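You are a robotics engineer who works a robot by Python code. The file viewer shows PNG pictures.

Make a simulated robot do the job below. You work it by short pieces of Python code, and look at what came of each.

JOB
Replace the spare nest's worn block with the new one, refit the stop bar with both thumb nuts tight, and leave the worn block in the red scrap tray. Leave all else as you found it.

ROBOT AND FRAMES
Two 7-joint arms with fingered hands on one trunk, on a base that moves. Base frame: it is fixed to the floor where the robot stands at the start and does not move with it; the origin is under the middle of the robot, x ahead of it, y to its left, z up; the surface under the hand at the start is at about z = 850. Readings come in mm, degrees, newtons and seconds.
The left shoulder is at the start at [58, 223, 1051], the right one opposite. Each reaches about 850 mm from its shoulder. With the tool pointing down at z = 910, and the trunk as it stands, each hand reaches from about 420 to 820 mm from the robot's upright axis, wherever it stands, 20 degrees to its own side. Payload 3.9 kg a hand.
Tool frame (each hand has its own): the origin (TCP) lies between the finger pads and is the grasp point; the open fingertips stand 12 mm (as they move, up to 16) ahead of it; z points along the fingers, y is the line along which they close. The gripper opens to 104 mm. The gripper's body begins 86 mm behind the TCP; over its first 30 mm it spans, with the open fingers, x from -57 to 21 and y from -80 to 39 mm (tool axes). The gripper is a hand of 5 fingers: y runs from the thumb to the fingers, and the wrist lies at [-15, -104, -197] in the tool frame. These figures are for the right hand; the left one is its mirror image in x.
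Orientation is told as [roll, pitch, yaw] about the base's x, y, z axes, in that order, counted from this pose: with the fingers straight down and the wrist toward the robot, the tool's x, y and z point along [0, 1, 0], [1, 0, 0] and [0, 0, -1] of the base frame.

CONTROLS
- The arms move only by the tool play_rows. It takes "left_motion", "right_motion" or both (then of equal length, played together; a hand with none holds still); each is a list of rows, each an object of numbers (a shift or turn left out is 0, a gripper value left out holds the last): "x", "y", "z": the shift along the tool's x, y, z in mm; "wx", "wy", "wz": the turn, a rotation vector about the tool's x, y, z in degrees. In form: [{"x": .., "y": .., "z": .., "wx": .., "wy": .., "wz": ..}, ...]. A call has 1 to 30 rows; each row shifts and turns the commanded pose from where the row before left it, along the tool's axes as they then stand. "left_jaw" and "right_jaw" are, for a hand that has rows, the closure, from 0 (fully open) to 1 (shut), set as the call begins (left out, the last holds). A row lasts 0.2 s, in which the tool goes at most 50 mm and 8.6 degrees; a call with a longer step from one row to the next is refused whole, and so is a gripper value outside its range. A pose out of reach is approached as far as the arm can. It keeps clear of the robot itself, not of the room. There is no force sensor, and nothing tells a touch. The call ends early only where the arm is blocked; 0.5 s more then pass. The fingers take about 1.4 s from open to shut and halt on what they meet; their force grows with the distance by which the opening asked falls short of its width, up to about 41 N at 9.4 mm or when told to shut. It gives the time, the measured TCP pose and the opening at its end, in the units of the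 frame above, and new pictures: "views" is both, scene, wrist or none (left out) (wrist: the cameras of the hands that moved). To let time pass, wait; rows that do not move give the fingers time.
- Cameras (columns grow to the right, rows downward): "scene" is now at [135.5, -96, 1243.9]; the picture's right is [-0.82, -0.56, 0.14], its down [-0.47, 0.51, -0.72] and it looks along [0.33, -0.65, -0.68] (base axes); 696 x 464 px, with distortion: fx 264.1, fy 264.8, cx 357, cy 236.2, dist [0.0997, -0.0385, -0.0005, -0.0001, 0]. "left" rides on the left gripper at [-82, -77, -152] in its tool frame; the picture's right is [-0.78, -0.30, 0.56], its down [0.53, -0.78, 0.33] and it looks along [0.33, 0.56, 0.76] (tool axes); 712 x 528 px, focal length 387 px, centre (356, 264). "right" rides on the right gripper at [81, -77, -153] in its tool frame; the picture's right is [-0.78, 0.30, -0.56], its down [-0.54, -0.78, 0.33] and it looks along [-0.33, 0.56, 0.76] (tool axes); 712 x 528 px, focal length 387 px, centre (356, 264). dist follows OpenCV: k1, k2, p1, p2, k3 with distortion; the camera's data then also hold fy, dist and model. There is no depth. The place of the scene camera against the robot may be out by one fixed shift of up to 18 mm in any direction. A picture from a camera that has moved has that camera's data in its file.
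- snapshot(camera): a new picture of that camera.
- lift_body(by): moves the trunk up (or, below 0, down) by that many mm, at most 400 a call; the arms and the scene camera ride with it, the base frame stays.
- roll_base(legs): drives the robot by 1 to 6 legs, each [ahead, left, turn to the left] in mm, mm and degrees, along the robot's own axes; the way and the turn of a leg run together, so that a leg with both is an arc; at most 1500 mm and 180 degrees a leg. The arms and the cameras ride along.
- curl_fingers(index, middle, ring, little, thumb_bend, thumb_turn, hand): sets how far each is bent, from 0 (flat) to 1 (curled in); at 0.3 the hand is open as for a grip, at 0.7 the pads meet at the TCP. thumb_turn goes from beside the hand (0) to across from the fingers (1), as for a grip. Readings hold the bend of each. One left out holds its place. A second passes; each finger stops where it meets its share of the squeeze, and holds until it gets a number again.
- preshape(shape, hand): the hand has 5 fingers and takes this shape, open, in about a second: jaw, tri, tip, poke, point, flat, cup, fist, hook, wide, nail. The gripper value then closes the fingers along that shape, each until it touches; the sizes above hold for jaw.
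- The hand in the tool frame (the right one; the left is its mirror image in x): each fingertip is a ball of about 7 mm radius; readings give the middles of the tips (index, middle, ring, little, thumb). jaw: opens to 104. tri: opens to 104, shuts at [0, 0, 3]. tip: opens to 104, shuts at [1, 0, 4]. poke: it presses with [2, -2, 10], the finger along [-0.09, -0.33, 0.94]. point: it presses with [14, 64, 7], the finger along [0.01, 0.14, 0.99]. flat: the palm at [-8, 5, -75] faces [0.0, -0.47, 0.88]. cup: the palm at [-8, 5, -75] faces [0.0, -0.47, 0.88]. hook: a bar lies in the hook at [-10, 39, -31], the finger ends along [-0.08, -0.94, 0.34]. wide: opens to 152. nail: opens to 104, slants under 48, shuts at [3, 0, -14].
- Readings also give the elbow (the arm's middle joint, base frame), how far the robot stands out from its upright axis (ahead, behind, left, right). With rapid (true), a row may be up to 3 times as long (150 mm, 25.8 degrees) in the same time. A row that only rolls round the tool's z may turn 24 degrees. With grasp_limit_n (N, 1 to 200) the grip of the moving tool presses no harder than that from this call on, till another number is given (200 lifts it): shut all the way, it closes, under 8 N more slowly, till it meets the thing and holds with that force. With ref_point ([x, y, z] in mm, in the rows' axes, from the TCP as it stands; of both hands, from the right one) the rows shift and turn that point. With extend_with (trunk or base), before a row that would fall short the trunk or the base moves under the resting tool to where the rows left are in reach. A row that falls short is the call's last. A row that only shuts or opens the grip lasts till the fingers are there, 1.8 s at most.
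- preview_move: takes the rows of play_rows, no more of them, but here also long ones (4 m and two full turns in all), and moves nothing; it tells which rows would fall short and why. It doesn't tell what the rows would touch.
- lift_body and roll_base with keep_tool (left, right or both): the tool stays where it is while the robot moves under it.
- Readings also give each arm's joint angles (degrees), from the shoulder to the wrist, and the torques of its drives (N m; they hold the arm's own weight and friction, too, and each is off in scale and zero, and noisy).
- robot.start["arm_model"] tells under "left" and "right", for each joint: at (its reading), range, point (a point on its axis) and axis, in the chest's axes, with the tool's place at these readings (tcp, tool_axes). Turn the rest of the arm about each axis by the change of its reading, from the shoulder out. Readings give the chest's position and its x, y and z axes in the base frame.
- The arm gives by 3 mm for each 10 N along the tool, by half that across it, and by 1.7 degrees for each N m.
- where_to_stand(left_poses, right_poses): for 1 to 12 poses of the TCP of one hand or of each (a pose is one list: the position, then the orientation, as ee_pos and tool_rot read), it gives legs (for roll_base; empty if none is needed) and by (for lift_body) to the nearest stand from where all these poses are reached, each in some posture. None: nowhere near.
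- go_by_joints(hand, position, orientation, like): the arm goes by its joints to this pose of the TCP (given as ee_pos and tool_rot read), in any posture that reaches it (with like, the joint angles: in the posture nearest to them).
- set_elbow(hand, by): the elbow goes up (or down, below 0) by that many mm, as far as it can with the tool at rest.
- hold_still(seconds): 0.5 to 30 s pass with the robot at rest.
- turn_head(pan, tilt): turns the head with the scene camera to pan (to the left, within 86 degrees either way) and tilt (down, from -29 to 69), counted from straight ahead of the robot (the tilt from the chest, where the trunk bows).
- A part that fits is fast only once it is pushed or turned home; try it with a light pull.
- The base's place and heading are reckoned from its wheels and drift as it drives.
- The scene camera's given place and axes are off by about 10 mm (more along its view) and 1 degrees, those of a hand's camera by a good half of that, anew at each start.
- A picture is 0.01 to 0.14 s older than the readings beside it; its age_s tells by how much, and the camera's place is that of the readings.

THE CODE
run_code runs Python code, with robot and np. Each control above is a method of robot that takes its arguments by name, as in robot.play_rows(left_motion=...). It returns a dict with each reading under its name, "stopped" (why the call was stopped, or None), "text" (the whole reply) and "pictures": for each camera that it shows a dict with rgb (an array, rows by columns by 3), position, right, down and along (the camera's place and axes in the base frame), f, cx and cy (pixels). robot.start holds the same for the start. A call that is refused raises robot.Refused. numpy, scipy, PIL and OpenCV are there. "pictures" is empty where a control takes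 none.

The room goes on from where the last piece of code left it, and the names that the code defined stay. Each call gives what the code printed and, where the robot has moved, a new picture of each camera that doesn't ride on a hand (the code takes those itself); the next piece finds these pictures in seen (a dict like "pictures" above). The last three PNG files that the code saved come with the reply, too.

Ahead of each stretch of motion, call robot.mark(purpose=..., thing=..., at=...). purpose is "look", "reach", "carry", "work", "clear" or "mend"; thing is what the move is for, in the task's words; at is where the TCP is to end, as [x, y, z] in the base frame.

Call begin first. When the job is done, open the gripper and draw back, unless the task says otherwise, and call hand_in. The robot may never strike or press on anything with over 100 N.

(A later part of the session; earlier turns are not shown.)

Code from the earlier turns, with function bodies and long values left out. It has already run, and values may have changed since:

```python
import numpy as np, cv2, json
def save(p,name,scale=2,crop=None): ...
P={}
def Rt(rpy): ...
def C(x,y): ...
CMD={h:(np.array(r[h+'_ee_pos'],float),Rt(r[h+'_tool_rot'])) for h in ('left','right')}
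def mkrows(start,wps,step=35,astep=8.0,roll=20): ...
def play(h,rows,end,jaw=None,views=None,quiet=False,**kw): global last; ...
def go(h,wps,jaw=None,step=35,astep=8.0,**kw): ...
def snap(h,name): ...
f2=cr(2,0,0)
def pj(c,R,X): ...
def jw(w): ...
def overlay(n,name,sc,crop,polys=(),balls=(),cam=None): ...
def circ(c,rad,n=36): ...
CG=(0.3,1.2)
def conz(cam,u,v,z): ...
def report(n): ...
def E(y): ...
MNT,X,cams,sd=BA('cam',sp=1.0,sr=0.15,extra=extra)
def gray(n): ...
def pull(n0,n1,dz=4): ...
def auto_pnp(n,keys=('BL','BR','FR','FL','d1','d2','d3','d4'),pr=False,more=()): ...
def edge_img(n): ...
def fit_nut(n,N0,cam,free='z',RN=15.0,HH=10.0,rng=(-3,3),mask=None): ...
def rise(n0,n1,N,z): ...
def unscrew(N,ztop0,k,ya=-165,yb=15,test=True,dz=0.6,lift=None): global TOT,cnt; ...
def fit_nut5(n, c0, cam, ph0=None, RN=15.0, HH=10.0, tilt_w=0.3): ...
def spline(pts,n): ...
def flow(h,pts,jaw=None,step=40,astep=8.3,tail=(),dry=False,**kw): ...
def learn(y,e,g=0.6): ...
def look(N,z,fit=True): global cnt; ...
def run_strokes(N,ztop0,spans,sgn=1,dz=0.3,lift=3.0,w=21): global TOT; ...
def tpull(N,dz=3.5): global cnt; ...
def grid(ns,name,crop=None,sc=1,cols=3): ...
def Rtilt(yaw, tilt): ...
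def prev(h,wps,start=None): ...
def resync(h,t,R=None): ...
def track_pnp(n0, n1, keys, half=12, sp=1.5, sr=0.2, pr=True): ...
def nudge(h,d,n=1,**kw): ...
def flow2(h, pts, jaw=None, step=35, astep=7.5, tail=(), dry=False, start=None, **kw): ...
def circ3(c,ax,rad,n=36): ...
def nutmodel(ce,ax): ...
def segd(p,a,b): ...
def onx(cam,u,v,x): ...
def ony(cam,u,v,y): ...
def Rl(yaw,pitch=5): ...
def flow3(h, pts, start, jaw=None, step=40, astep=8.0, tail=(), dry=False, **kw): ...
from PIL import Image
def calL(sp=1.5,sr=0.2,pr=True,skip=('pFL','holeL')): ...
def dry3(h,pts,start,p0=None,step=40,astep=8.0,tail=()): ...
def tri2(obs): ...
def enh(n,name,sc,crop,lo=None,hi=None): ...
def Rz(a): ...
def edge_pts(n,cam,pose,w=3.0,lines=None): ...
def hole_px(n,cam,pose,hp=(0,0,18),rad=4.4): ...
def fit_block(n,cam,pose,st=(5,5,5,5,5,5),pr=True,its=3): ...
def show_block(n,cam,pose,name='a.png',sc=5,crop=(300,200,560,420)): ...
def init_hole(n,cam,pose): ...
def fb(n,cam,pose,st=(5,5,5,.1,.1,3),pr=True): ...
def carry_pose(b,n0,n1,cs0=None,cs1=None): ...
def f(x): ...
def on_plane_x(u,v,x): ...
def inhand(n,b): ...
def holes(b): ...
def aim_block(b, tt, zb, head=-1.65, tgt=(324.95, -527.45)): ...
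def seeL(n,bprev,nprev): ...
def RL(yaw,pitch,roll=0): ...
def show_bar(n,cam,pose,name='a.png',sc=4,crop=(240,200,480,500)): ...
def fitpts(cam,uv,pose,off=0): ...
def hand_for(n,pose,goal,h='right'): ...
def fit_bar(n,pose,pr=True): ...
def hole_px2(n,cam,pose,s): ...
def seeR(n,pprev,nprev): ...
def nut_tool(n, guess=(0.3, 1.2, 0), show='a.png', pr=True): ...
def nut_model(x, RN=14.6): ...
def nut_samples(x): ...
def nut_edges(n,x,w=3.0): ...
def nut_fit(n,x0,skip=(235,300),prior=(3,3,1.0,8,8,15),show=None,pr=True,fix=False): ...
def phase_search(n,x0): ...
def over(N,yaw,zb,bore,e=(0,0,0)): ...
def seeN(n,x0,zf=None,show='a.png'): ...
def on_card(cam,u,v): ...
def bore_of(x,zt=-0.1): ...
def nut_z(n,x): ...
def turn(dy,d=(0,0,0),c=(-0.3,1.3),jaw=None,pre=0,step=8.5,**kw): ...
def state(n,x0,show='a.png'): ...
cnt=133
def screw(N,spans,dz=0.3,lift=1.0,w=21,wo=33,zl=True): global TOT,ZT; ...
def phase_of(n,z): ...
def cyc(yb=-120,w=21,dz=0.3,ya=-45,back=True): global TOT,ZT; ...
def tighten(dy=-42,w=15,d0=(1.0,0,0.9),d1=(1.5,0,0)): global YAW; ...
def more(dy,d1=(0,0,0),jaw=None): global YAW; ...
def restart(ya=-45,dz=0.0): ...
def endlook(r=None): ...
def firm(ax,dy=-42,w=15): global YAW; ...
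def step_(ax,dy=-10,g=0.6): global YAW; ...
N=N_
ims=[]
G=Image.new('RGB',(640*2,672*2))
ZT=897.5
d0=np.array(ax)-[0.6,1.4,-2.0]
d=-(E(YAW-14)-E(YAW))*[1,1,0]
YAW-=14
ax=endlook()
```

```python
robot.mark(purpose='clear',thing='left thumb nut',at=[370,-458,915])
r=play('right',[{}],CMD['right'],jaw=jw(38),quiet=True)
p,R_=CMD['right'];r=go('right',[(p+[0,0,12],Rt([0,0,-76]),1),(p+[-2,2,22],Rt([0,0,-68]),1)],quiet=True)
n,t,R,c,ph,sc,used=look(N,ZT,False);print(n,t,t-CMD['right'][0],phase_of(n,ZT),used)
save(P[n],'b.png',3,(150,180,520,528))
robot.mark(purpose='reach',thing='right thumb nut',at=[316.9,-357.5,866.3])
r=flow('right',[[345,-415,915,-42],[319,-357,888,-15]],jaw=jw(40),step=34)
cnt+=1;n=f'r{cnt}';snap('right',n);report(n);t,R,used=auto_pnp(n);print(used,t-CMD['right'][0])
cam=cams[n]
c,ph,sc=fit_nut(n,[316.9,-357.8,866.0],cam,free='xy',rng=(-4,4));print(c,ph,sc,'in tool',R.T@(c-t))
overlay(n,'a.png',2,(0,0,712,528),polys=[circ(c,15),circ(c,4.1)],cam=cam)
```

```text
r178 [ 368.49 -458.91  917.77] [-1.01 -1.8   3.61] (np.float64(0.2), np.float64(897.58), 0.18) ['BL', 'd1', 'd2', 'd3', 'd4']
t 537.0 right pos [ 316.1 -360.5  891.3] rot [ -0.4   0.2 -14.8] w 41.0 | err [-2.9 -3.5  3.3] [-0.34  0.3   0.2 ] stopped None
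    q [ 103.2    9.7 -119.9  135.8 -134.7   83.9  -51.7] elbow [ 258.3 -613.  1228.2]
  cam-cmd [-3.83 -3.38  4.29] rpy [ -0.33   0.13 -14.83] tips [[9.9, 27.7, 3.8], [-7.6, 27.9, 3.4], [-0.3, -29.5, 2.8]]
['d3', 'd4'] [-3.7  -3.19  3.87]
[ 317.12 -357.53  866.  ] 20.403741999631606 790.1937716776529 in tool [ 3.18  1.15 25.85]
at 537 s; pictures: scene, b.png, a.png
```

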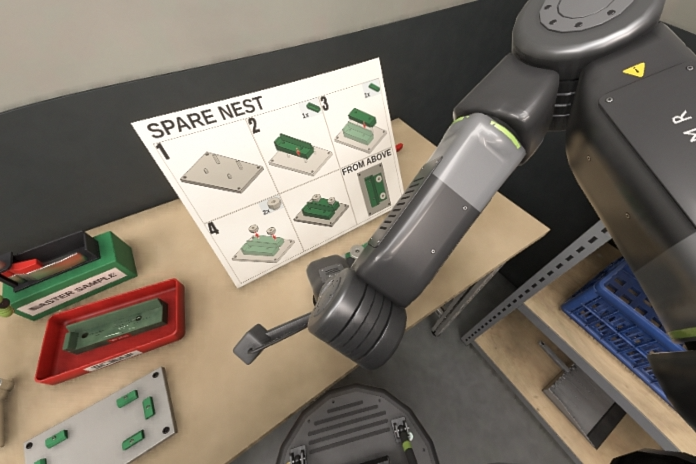

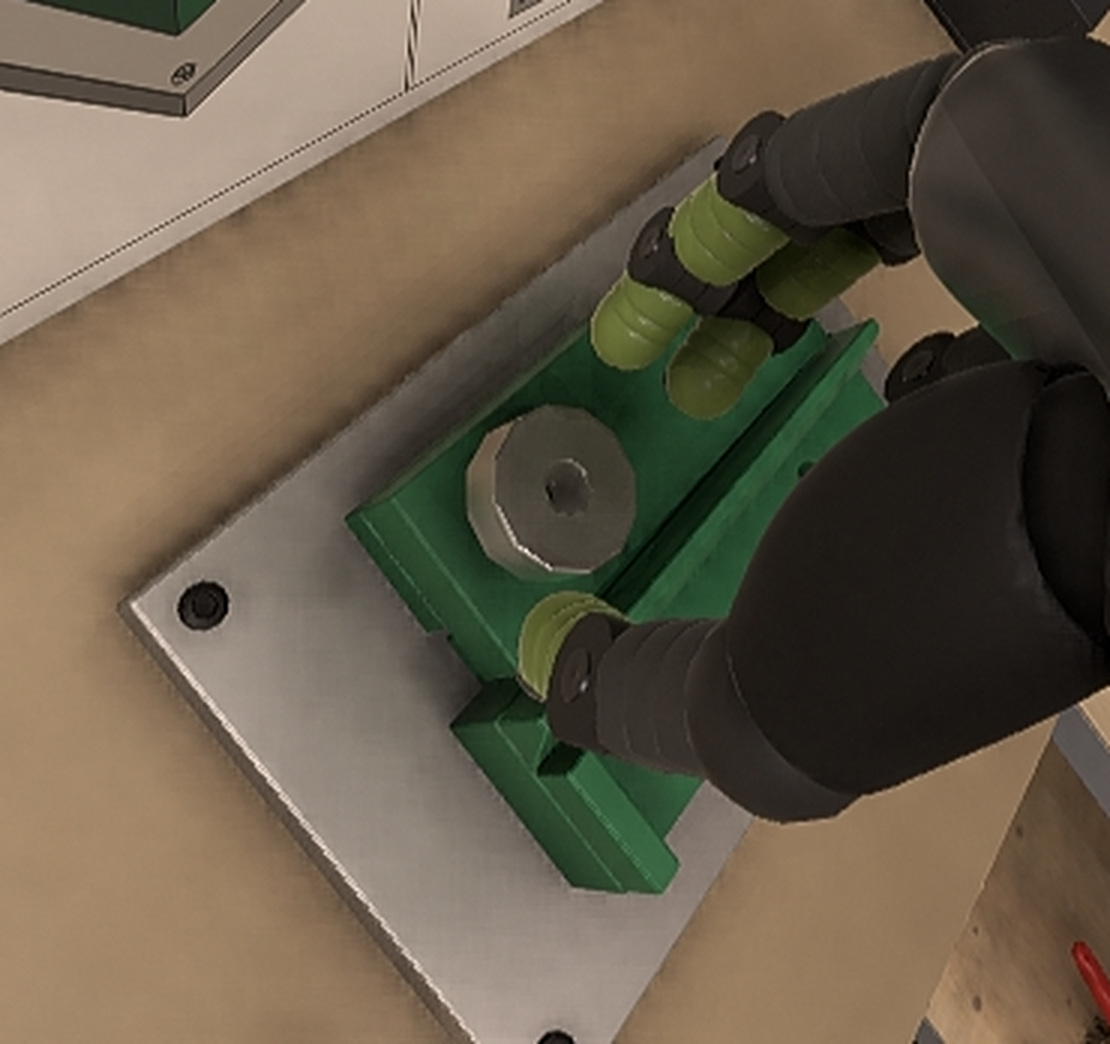

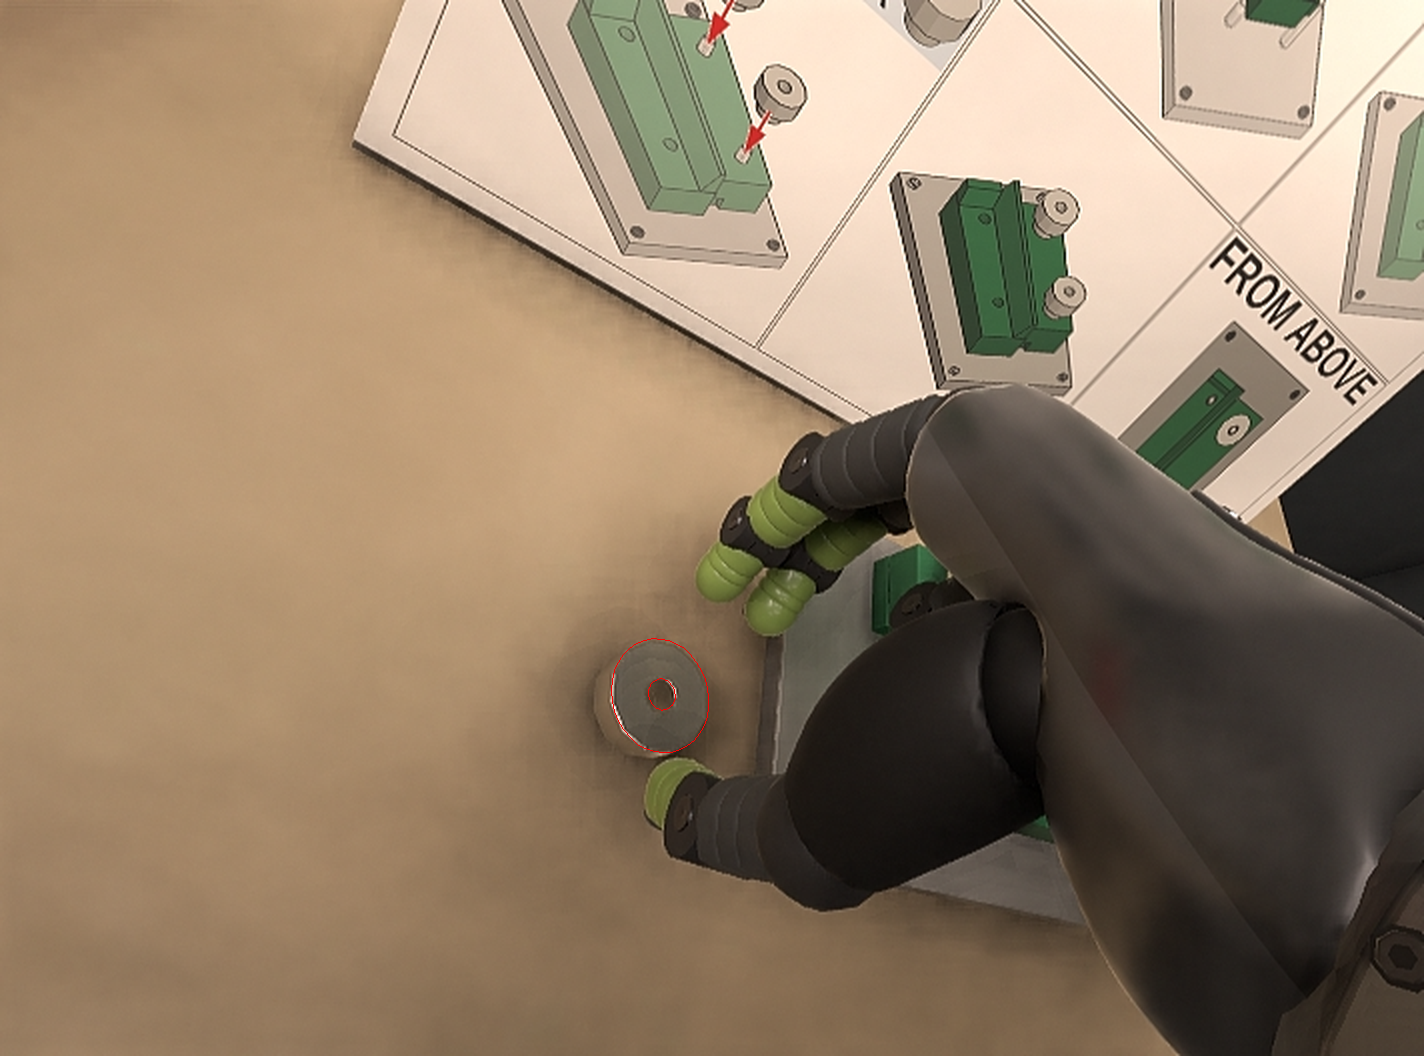

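```python
resync('right',CMD['right'][0]+[0,-1.5,3.3])
d=R@(R.T@(c-t)-[0.3,1.0,0.2]);print(d)
r=nudge('right',d,2)
cnt+=1;n=f'r{cnt}';snap('right',n);report(n);t,R,used=auto_pnp(n);print(used,t-CMD['right'][0])
c2,ph,sc=fit_nut(n,c,cams[n],free='xy',rng=(-3,3));print(c2,R.T@(c2-t),sc)
ct,ax,ph,sc=nut_tool(n,show=None)
xa=phase_search(n,[*ct,0,1.5,0]);xa,_=nut_fit(n,xa,skip=(0,0),show='a.png')
```

```text
[  0.78   2.63 -25.67]
t 538.5 right pos [ 316.1 -358.   866.7] rot [ -0.3   0.1 -14.9] w 41.0 | err [-3.68 -2.13  1.07] [-0.26  0.17  0.1 ] stopped None
    q [  96.     9.9 -120.9  133.3 -140.4   86.3  -53.1] elbow [ 258.3 -617.1 1195. ]
  cam-cmd [-4.48 -1.22 -0.62] rpy [ -0.24   0.25 -14.84] tips [[9.9, 27.7, 3.8], [-7.6, 27.9, 3.4], [-0.3, -29.5, 2.8]]
['d3', 'd4', 'd5'] [-3.33 -3.5   0.61]
[ 317.47 -359.04  866.  ] [0.58 0.92 0.23] 876.4105077037327
r180 nut top in tool [0.47 1.26 0.04] up axis [-1.76  2.27] phase 6.5 score 1072
r180 nut [ 1.65 -0.14 -2.46 -1.28  0.97 -7.05] sd [0.31 0.28 0.54 0.41 0.49 1.13] n 45 rms 0.35 bore bottom [ 2.05 -0.45 15.54]
at 539 s; pictures: scene, a.png
```

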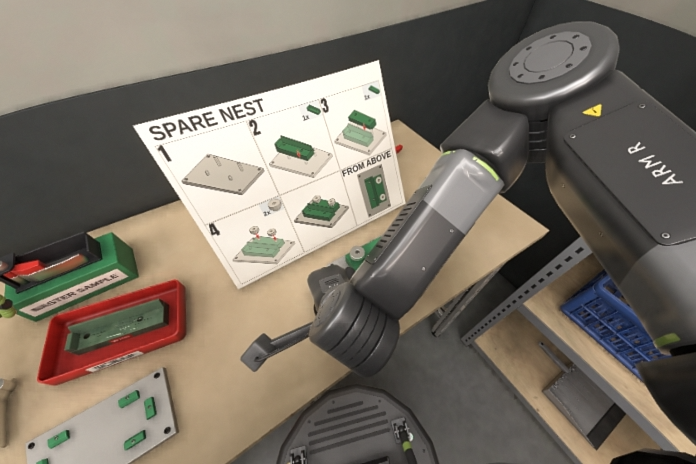

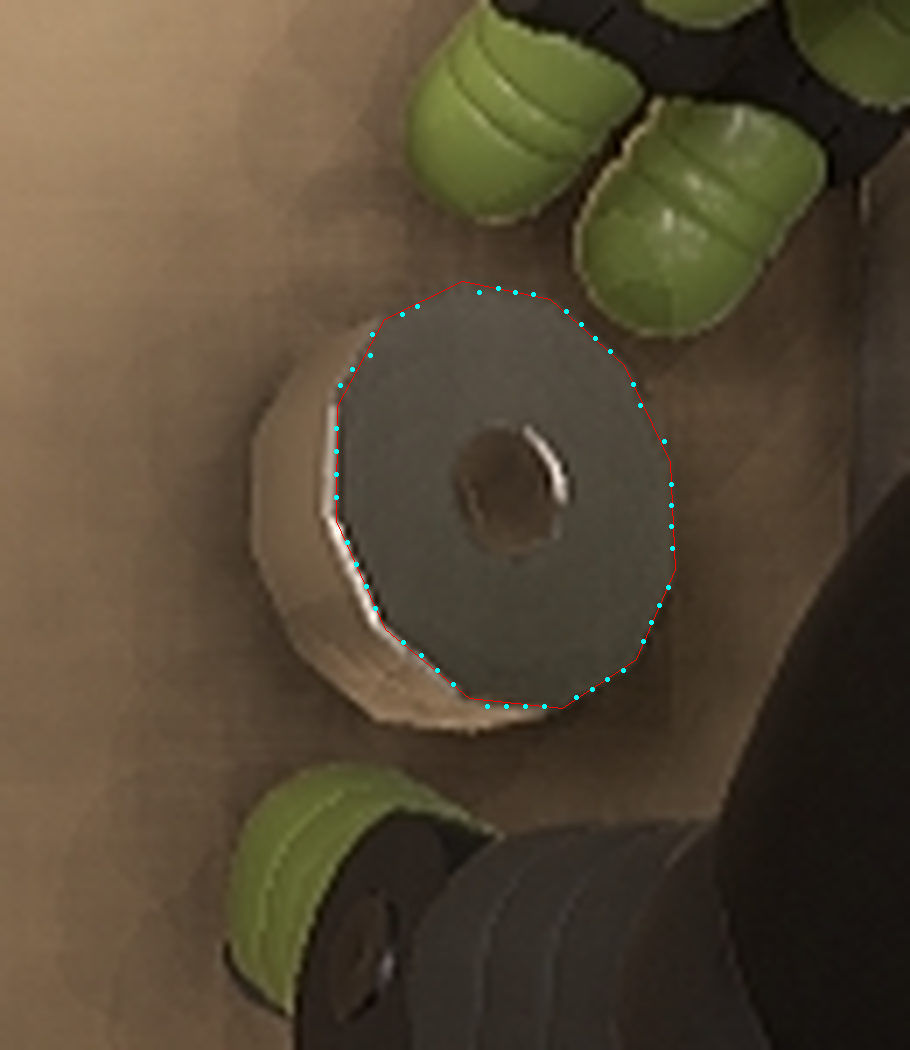

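```python
r=nudge('right',[0,0,0],1,jaw=jw(21))
cnt+=1;n=f'r{cnt}';snap('right',n);report(n);xb,_=nut_fit(n,xa+[-.7,1,1.3,0,0,0],show='b.png')
robot.mark(purpose='carry',thing='right thumb nut to its stud',at=[369.5,-537.3,905])
r=go('right',[(CMD['right'][0]+[0,0,8],CMD['right'][1],1),(CMD['right'][0]+[0,-2,26],CMD['right'][1],1)])
cnt+=1;n=f'r{cnt}';snap('right',n);report(n);xc,_=nut_fit(n,xb,show='a.png');print(bore_of(xc))
```

```text
t 540.0 right pos [ 316.1 -357.9  866.6] rot [ -0.3   0.1 -14.9] w 22.1 | err [-3.68 -2.03  0.97] [-0.26  0.17  0.1 ] stopped None
    q [  96.     9.9 -120.9  133.3 -140.5   86.3  -53.1] elbow [ 259.1 -614.1 1193.4]
  cam-cmd [-4.57 -1.11 -0.72] rpy [ -0.24   0.25 -14.83] tips [[8.8, 18.0, 3.8], [-8.9, 17.5, 4.1], [0.6, -17.8, 2.6]]
r181 nut [ 0.76  1.99 -1.34  2.31  4.2  -3.55] sd [0.3  0.29 0.53 0.53 0.56 1.33] n 40 rms 0.43 bore bottom [ 0.04  0.67 16.6 ]
t 540.9 right pos [ 316.7 -359.9  892.4] rot [ -0.4   0.2 -14.9] w 22.5 | err [-3.08 -2.03  0.77] [-0.33  0.3   0.1 ] stopped None
    q [  99.3   11.4 -117.6  135.4 -136.    86.7  -54.6] elbow [ 254.3 -620.5 1213.3]
  cam-cmd [-4.67 -1.77  1.38] rpy [ -0.32   0.26 -14.79] tips [[8.8, 18.0, 3.8], [-8.9, 17.5, 4.1], [0.5, -19.9, 2.4]]
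r182 nut [ 0.88  0.91 -1.32  1.03  4.55 -6.72] sd [0.29 0.31 0.53 0.6  0.54 1.37] n 38 rms 0.53 bore bottom [ 0.56 -0.52 16.62]
(array([ 0.01,  0.66, 17.9 ]), array([ 0.21,  1.56, -0.1 ]))
at 541 s; pictures: scene, b.png, a.png
```

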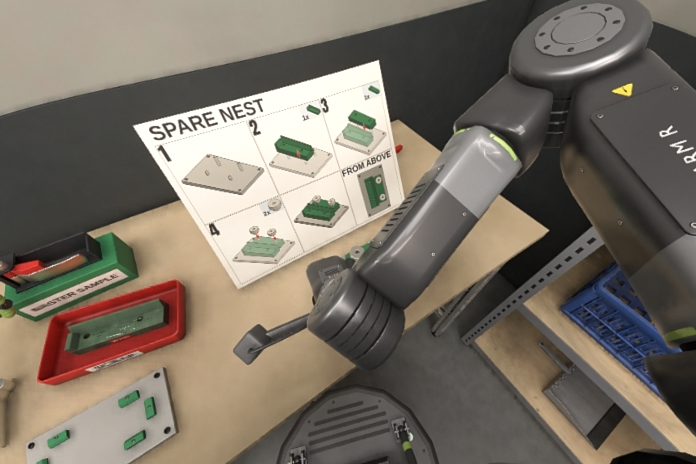

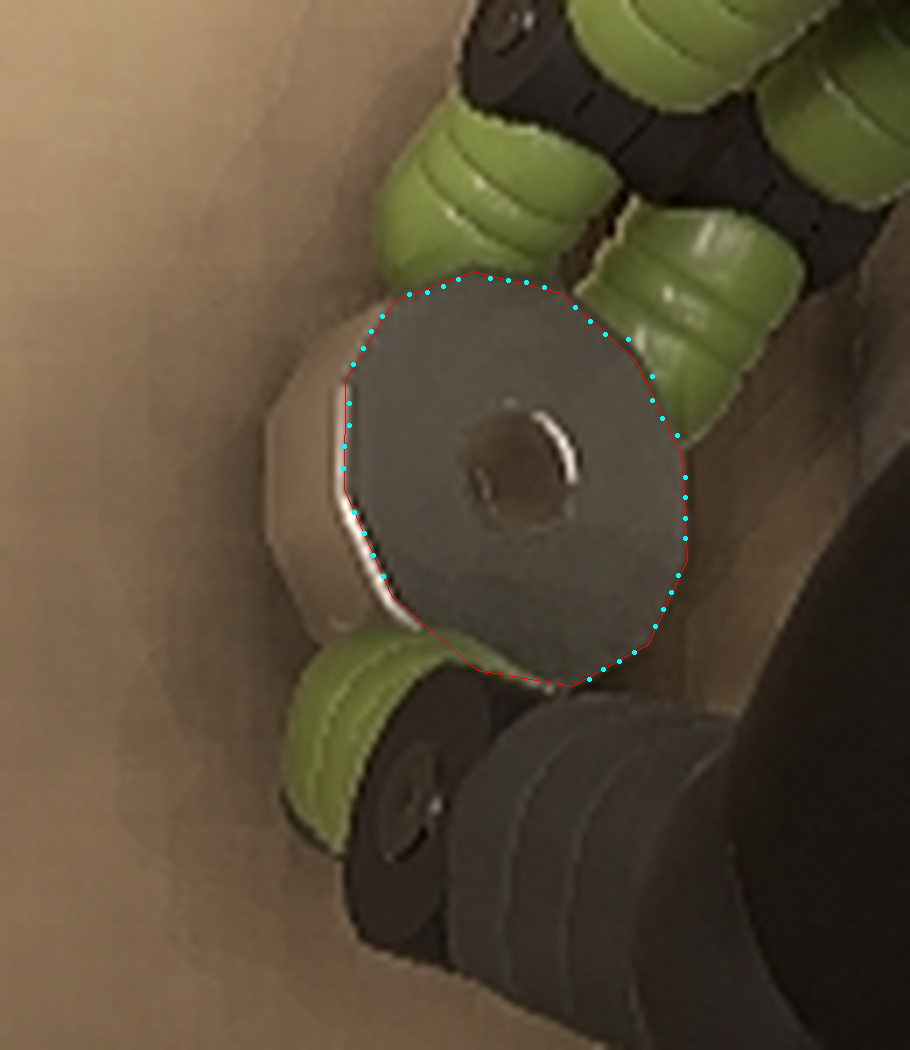

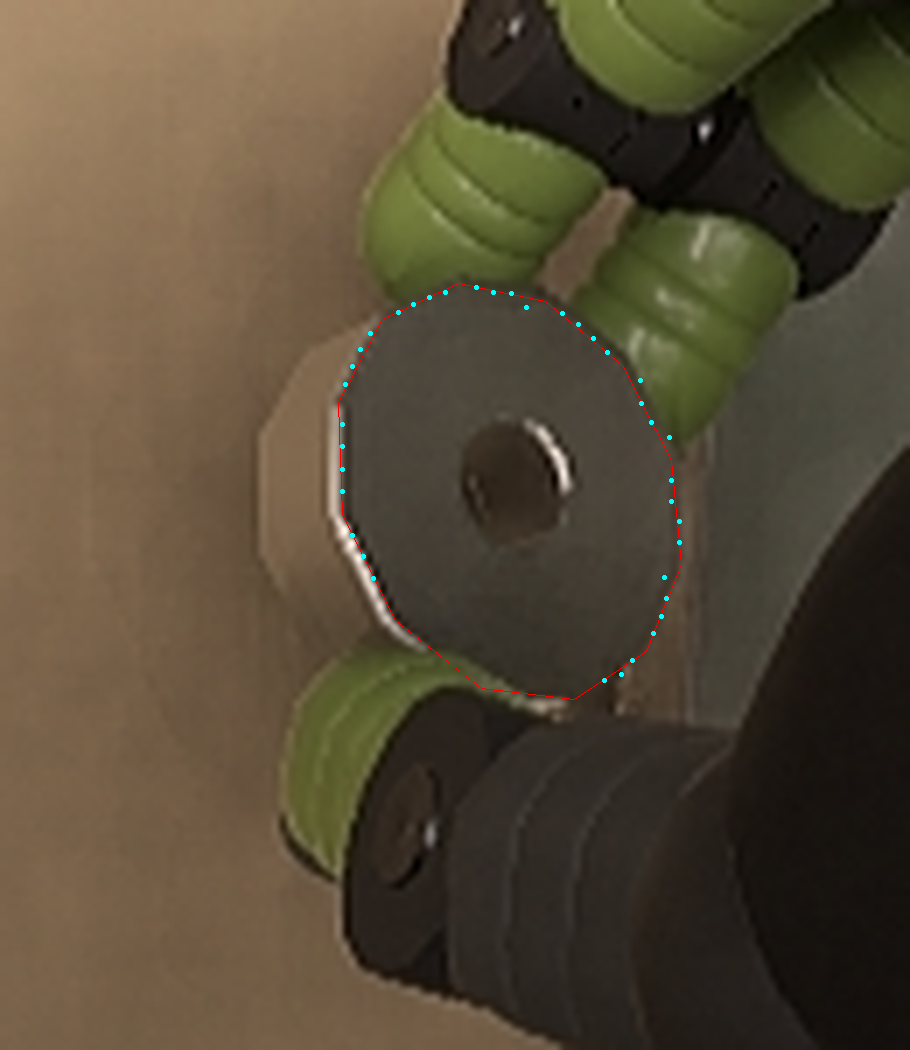

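```python
N=np.array([369.5,-537.25]);BORE=np.array([-0.1,1.0,17.9])
p1,_=over(N,14,899,BORE,(-3.3,-1.5,0.5));p2,R2=over(N,5,890.8,BORE,(-3.2,-1.6,1.0))
r=flow('right',[[326,-392,916,-12],[345,-460,924,0],[364,-518,922,11],[*p1,14]],step=34,tail=[(p2,R2,2)])
cnt+=1;n=f'r{cnt}';t,R,xd=seeN(n,xc);BORE,_=bore_of(xd);e=t+R@BORE-np.r_[N,887.3];print(BORE,e)
save(P[n],'b.png',2)
```

```text
t 543.2 right pos [ 370.4 -535.5  908.2] rot [-0.2 -0.1  5. ] w 23.8 | err [-1.3   0.14  0.5 ] [-0.19 -0.12 -0.  ] stopped None
    q [ 104.3   52.1 -121.6  126.1 -133.5   46.6 -113.3] elbow [  72.2 -767.1 1219.2]
r183 tcp [ 369.35 -536.54  908.58] [-0.09 -0.19  4.95] true-cmd [-2.35 -0.91  0.88] ['BL', 'd3', 'd6'] w 23.8 [[8.8, 18.0, 3.8], [-8.9, 17.5, 4.1], [0.5, -19.9, 2.4]]
    nut [ 1.02  0.62 -1.89 -0.63  2.87 -7.05] rms 0.48 39 top in base [  0.37   1.78 910.47]
[ 0.36  1.2  17.9 ] [1.08 1.15 3.38]
at 543 s; pictures: scene, a.png, b.png
```

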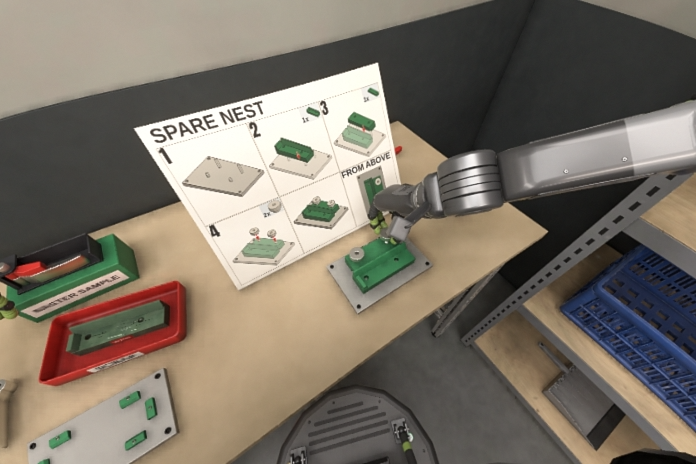

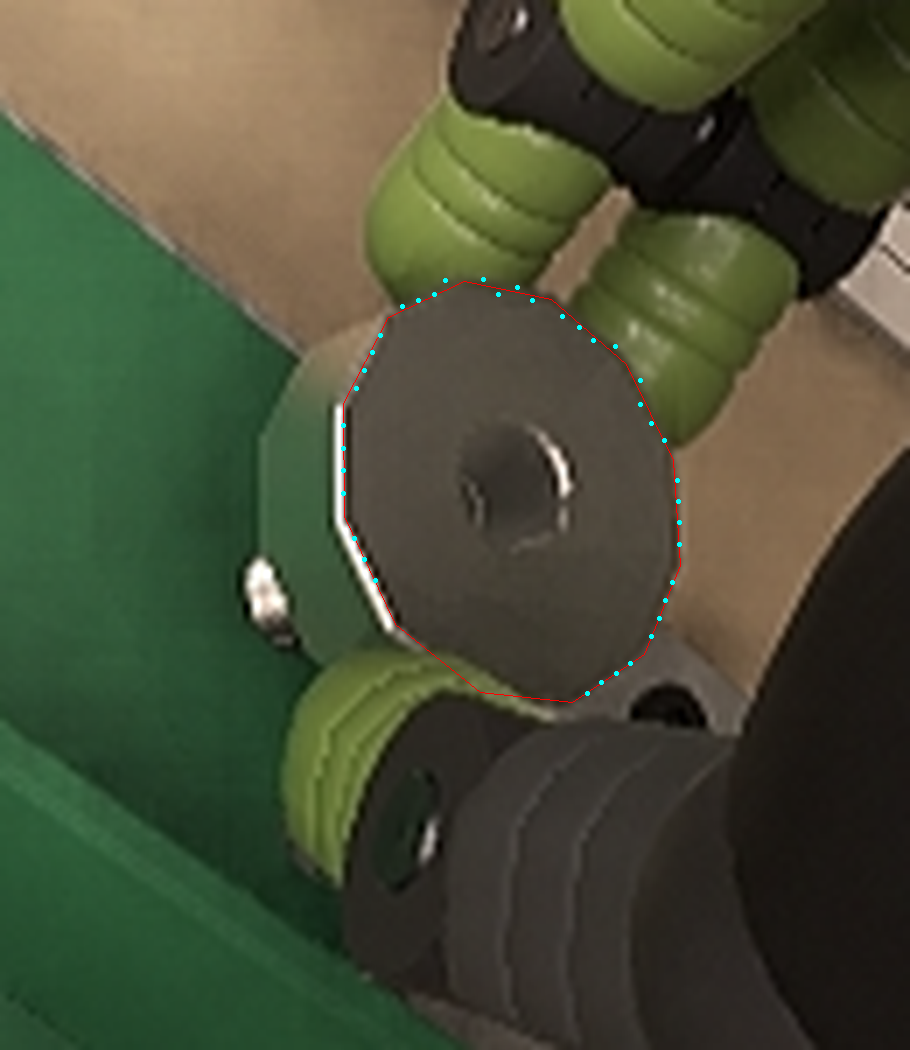

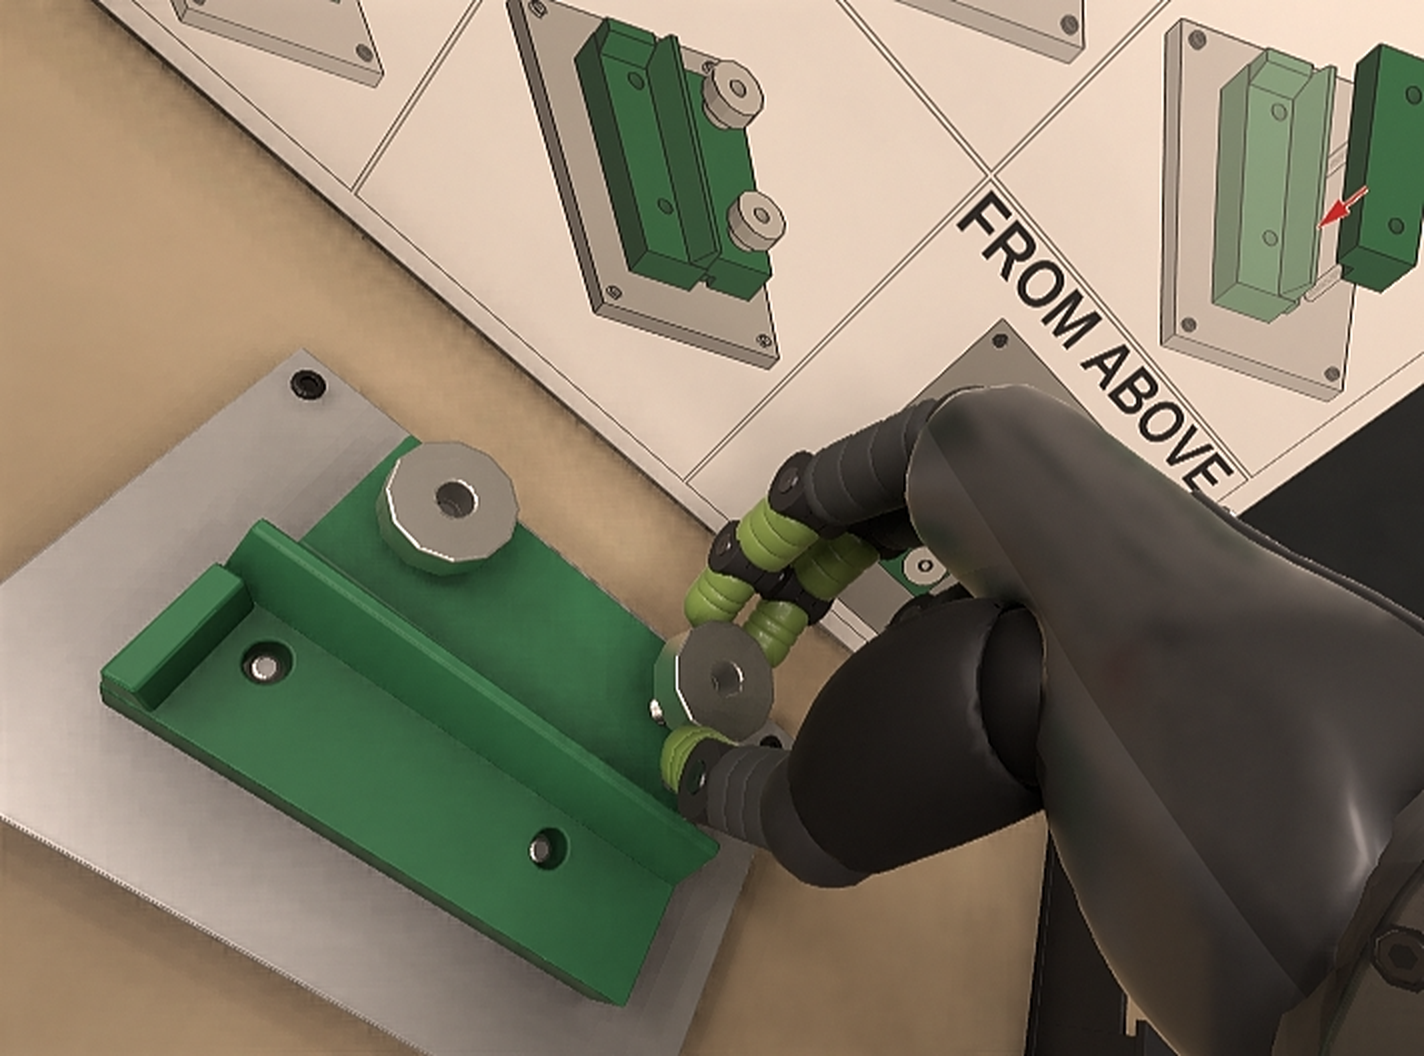

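```python
X['nut1']=np.array([371.75,-461.4,897.55])
def pnp2(n):
    t,R,used=auto_pnp(n);cam=cams[n];u,v=pj(*cam,X['nut1'])[0]
    if 40<u<320 and 40<v<490:
        c,ph,sc=fit_nut(n,X['nut1'],cam,free='xy',rng=(-1.2,1.2))
        if sc>450: t,R,used=auto_pnp(n,more=[(X['nut1'],pj(*cam,c)[0])]);used=used+['nut1']
    return t,R,used
t,R,used=pnp2(n);print(t,used)
for k,p in (('dowL',(264,667)),('dowR',(541,850))): print(k,conz(cams[n],*f2(*p),869))
BORE=np.array([0.1,1.1,17.9]);e=t+R@BORE-np.r_[N,887.3];print(e)
r=nudge('right',[-e[0],-e[1],1.8-e[2]],1)
cnt+=1;n=f'r{cnt}';t,R,xe=seeN(n,xd);t,R,used=pnp2(n);print(bore_of(xe));e=t+R@BORE-np.r_[N,887.3];print(t,used,e)
```

```text
[ 369.22 -536.61  908.56] ['BL', 'd3', 'd6', 'nut1']
dowL [ 327.02 -452.54  869.  ]
dowR [ 325.13 -528.18  869.  ]
[0.88 0.81 3.37]
t 543.9 right pos [ 370.3 -537.8  907.6] rot [-0.3 -0.1  5.1] w 21.2 | err [-0.51 -1.35  1.47] [-0.29 -0.13  0.1 ] stopped None
    q [ 104.1   52.2 -121.7  125.9 -133.7   46.4 -113.6] elbow [  74.5 -764.3 1220.9]
r184 tcp [ 369.14 -537.87  906.79] [-0.13 -0.06  5.11] true-cmd [-1.67 -1.42  0.66] ['BL', 'd3', 'd6'] w 21.2 [[8.8, 18.0, 3.8], [-8.9, 17.5, 4.1], [0.5, -19.9, 2.4]]
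    nut [ 1.11  0.94 -1.07 -0.11  3.48 -6.29] rms 0.43 39 top in base [  0.48   0.57 907.86]
(array([ 0.74,  0.9 , 17.9 ]), array([ 0.58,  1.46, -0.1 ]))
[ 368.95 -538.01  906.77] ['BL', 'd3', 'd6', 'nut1'] [ 0.57 -0.6   1.58]
at 544 s; pictures: scene, a.png
```

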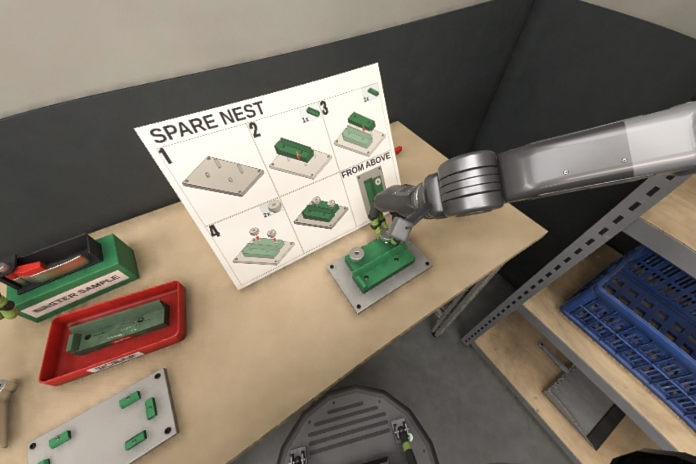

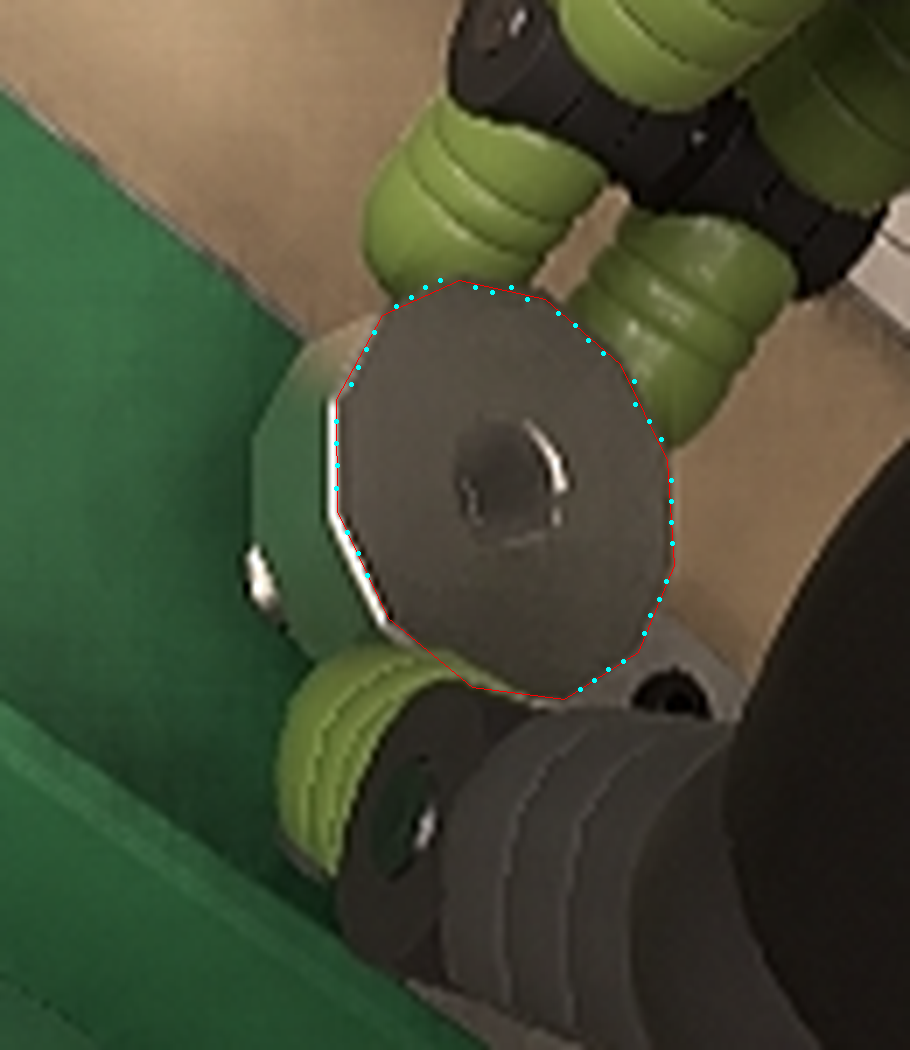

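```python
robot.mark(purpose='work',thing='right thumb nut (screw on)',at=[369,-537.3,898])
rows,end=mkrows(CMD['right'],[(CMD['right'][0]+[-0.6,0.3,-1.5],CMD['right'][1],1),(CMD['right'][0]+[-0.6,0.3,-4.0],CMD['right'][1],1)]);r=play('right',rows,end)
cnt+=1;n=f'r{cnt}';t,R,xf,pa=state(n,xe,show='b.png')
if 903.0<pa[2]<905.0 and np.linalg.norm(pa[:2]-N)<0.8:
    r=turn(-45,(-1.3,-0.4,0.0),c=(0.2,1.3))
    cnt+=1;n=f'r{cnt}';t,R,xg,pa=state(n,xf)
```

```text
t 545.0 right pos [ 369.3 -537.3  905.1] rot [-0.1  0.1  5.1] w 20.5 | err [-0.91 -1.15  2.97] [-0.11  0.09  0.1 ] stopped None
    q [ 103.8   52.3 -121.8  125.8 -133.6   46.2 -113.7] elbow [  72.7 -768.4 1219.2]
r185 tcp [ 367.88 -537.46  904.48] [0.08 0.12 5.03] true-cmd [-2.33 -1.31  2.35] ['BL', 'd3', 'd6'] w 20.5 [[8.8, 18.0, 3.8], [-8.9, 17.5, 4.1], [0.5, -19.9, 2.4]]
    nut [ 0.84  1.24 -0.62  0.35  2.68 -7.25] rms 0.5 39 top in base [ -0.45   0.73 905.1 ]
    on axis [  0.17   0.2  904.02] axis in tool [0.25 1.82 0.46] phase in base 12.3
t 546.7 right pos [ 366.8 -537.4  903.9] rot [  0.   -0.2 -39.8] w 21.4 | err [-2.27 -1.84  1.77] [-0.13 -0.15  0.2 ] stopped None
    q [  95.6   40.2 -112.2  127.3 -135.6   85.2  -67.2] elbow [ 138.5 -737.6 1194. ]
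r186 tcp [ 367.05 -536.55  903.76] [  0.01  -0.1  -39.81] true-cmd [-2.02 -0.99  1.63] ['BL', 'FR', 'd2', 'd3'] w 21.4 [[8.8, 18.0, 3.8], [-8.9, 17.5, 4.1], [0.5, -19.9, 2.4]]
    nut [ 2.23  1.52 -2.07  1.87  2.75  3.4 ] rms 0.66 40 top in base [  0.13   1.44 905.84]
    on axis [  0.26   0.02 903.98] axis in tool [ 1.22  2.52 -0.21] phase in base 16.8
at 547 s; pictures: scene, b.png, a.png
```

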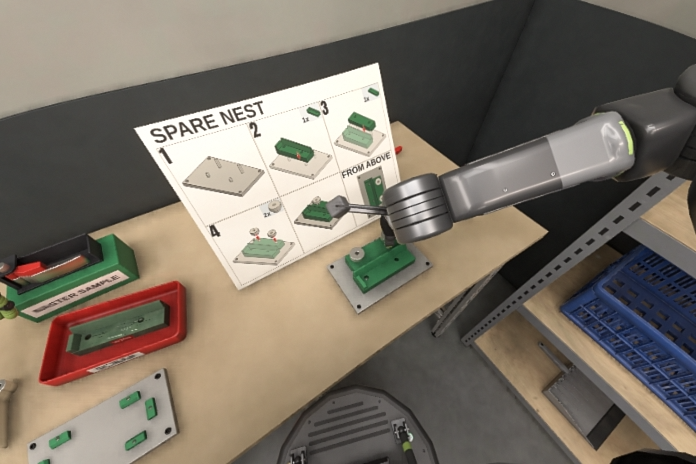

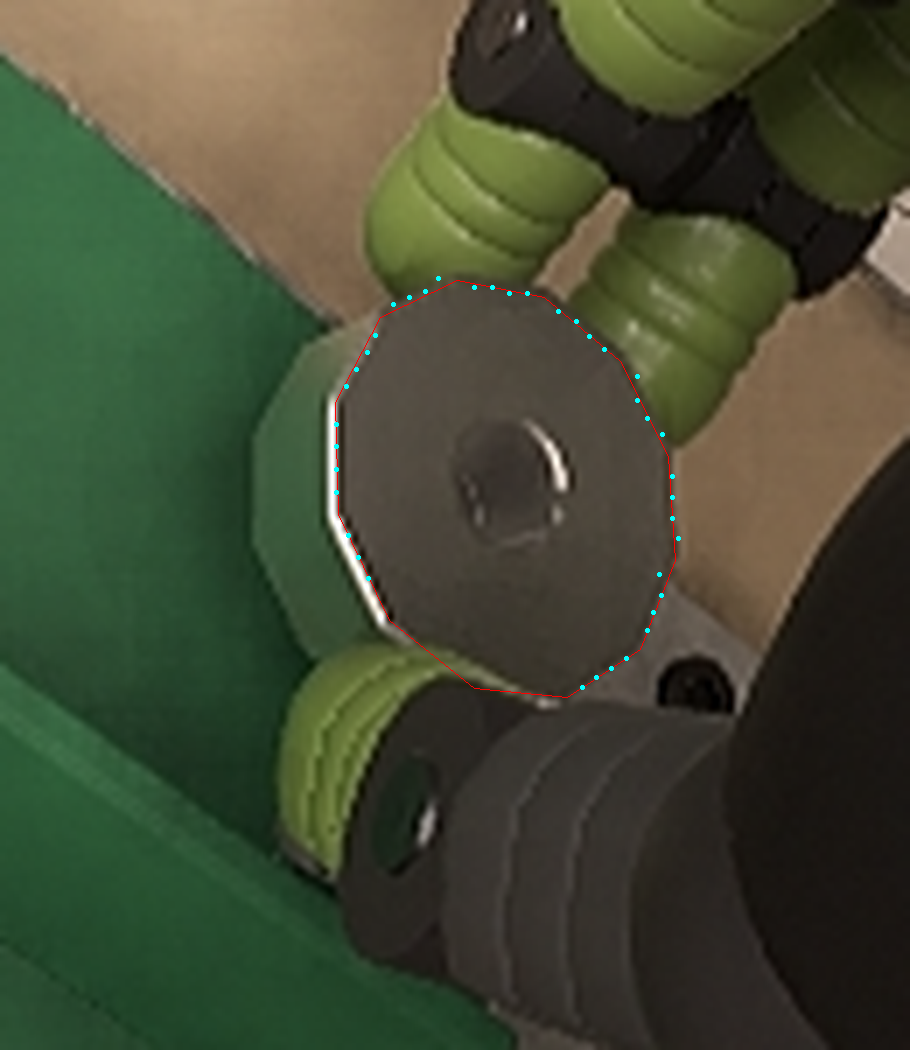

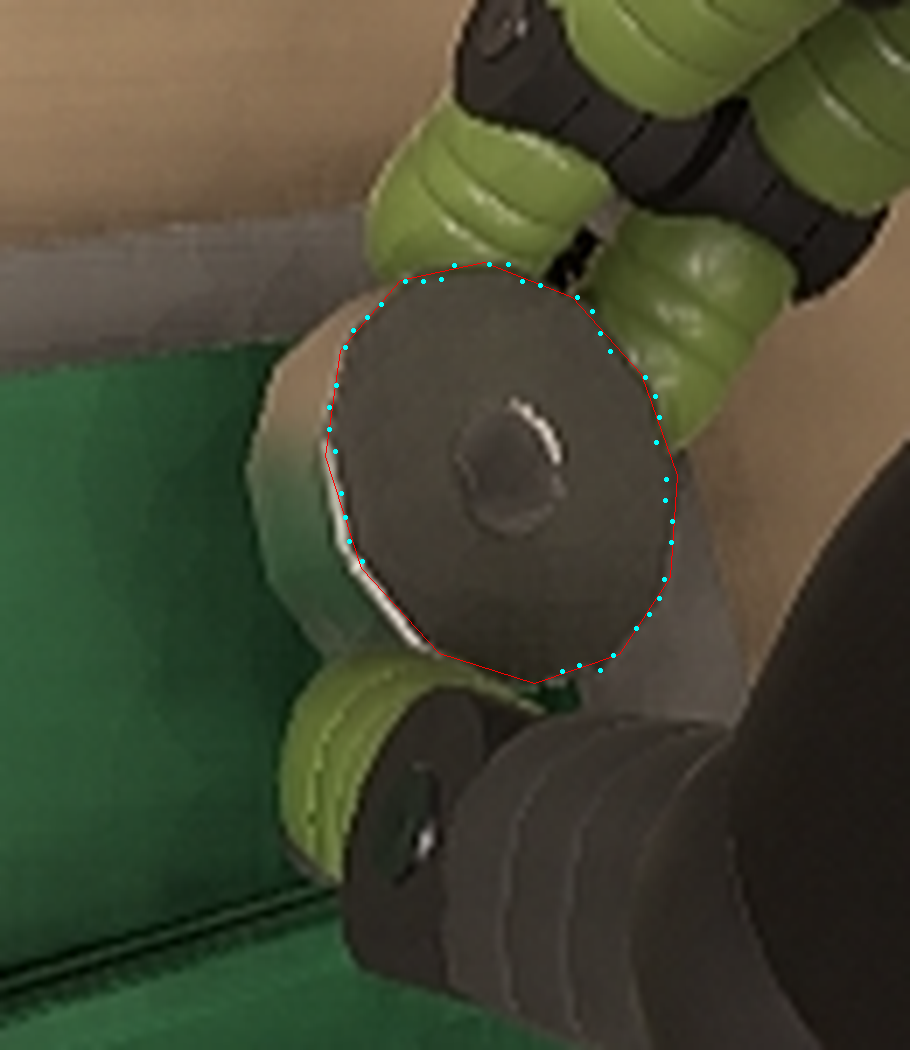

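```python
r=turn(-60,(-1.0,0.0,-0.1),c=(0.2,1.3))
cnt+=1;n=f'r{cnt}';t,R,xh,pa=state(n,np.r_[0.3,1.3,-1,0.5,2,xg[5]])
axs=R.T@(pa-t)
if 902.8<pa[2]<904.6 and np.linalg.norm(pa[:2]-N)<0.9 and np.linalg.norm(axs[:2]-[0.2,1.3])<2.5:
    d=R@np.r_[axs[:2]-[0.2,1.3],0]+[-1.0,0.5,0];print(d)
    r=turn(-63,d,c=(0.2,1.3))
    cnt+=1;n0=f'r{cnt}';t,R,xi,pa=state(n0,np.r_[0.3,1.3,-1,0.5,2,xh[5]],show='b.png')
    r=nudge('right',[0,0,3.5],2)
    cnt+=1;n=f'r{cnt}';t,R,xj,pa=state(n,np.r_[0.3,1.3,1,0.5,2,xi[5]])
    print(rise(n0,n,N,903.4))
```

```text
t 548.8 right pos [ 367.5 -535.6  905.5] rot [  0.1   0.  -99.9] w 20.3 | err [-1.72 -0.68  3.47] [-0.02 -0.1   0.1 ] stopped None
    q [ 101.3   21.2 -115.6  107.7  -99.3  101.7  -17. ] elbow [ 219.7 -668.2 1222.9]
r187 tcp [ 369.13 -534.76  904.55] [  0.15  -0.05 -99.86] true-cmd [-0.09  0.16  2.52] ['BR', 'd2', 'd3'] w 20.3 [[8.9, 17.5, 4.5], [-8.9, 17.5, 4.1], [0.0, -20.3, 3.4]]
    nut [1.37 2.25 0.12 1.83 3.88 0.86] rms 0.51 40 top in base [  0.59   0.04 904.43]
    on axis [  0.18  -0.25 903.76] axis in tool [1.01 2.61 0.79] phase in base 19.3
[-0.42 -0.93  0.  ]
t 550.8 right pos [ 367.6 -538.5  903.3] rot [   0.2   -0.4 -162.8] w 20.9 | err [-2.35 -1.91  1.27] [-0.31  0.32  0.2 ] stopped None
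    q [  98.5   18.4 -115.3   83.   -67.1  102.9   20.7] elbow [ 231.5 -655.7 1211.9]
r188 tcp [ 370.93 -538.48  902.38] [   0.24   -0.26 -162.86] true-cmd [ 0.98 -1.89  0.35] ['BR', 'FR'] w 20.9 [[9.2, 17.2, 3.5], [-8.5, 18.4, 4.2], [0.0, -20.3, 3.4]]
    nut [-2.59  2.92  1.56  4.77  4.74 13.03] rms 0.65 29 top in base [ -2.13   0.38 900.82]
    on axis [ -0.33  -0.6  903.47] axis in tool [-1.11  1.5  -1.08] phase in base 4.1
t 551.7 right pos [ 368.6 -538.3  905.8] rot [   0.2   -0.4 -162.5] w 20.9 | err [-1.35 -1.71  0.27] [-0.31  0.32  0.5 ] stopped None
    q [ 100.3   18.2 -116.6   83.6  -65.6  102.3   20.4] elbow [ 232.2 -650.7 1216.3]
r189 tcp [ 371.11 -538.44  905.85] [   0.23   -0.21 -162.73] true-cmd [ 1.16 -1.85  0.32] ['BR', 'FR'] w 20.9 [[9.2, 17.2, 3.5], [-8.5, 18.4, 4.2], [-0.3, -21.7, 4.2]]
    nut [-2.78  1.74  3.85  0.19 -0.15 10.59] rms 0.93 32 top in base [ -0.89   0.93 902.  ]
    on axis [  0.19   0.34 903.62] axis in tool [-1.89  0.9   2.23] phase in base 6.7
(np.float64(2.983832099952405), np.float64(0.03202341770509065), 2)
at 552 s; pictures: scene, b.png, a.png
```

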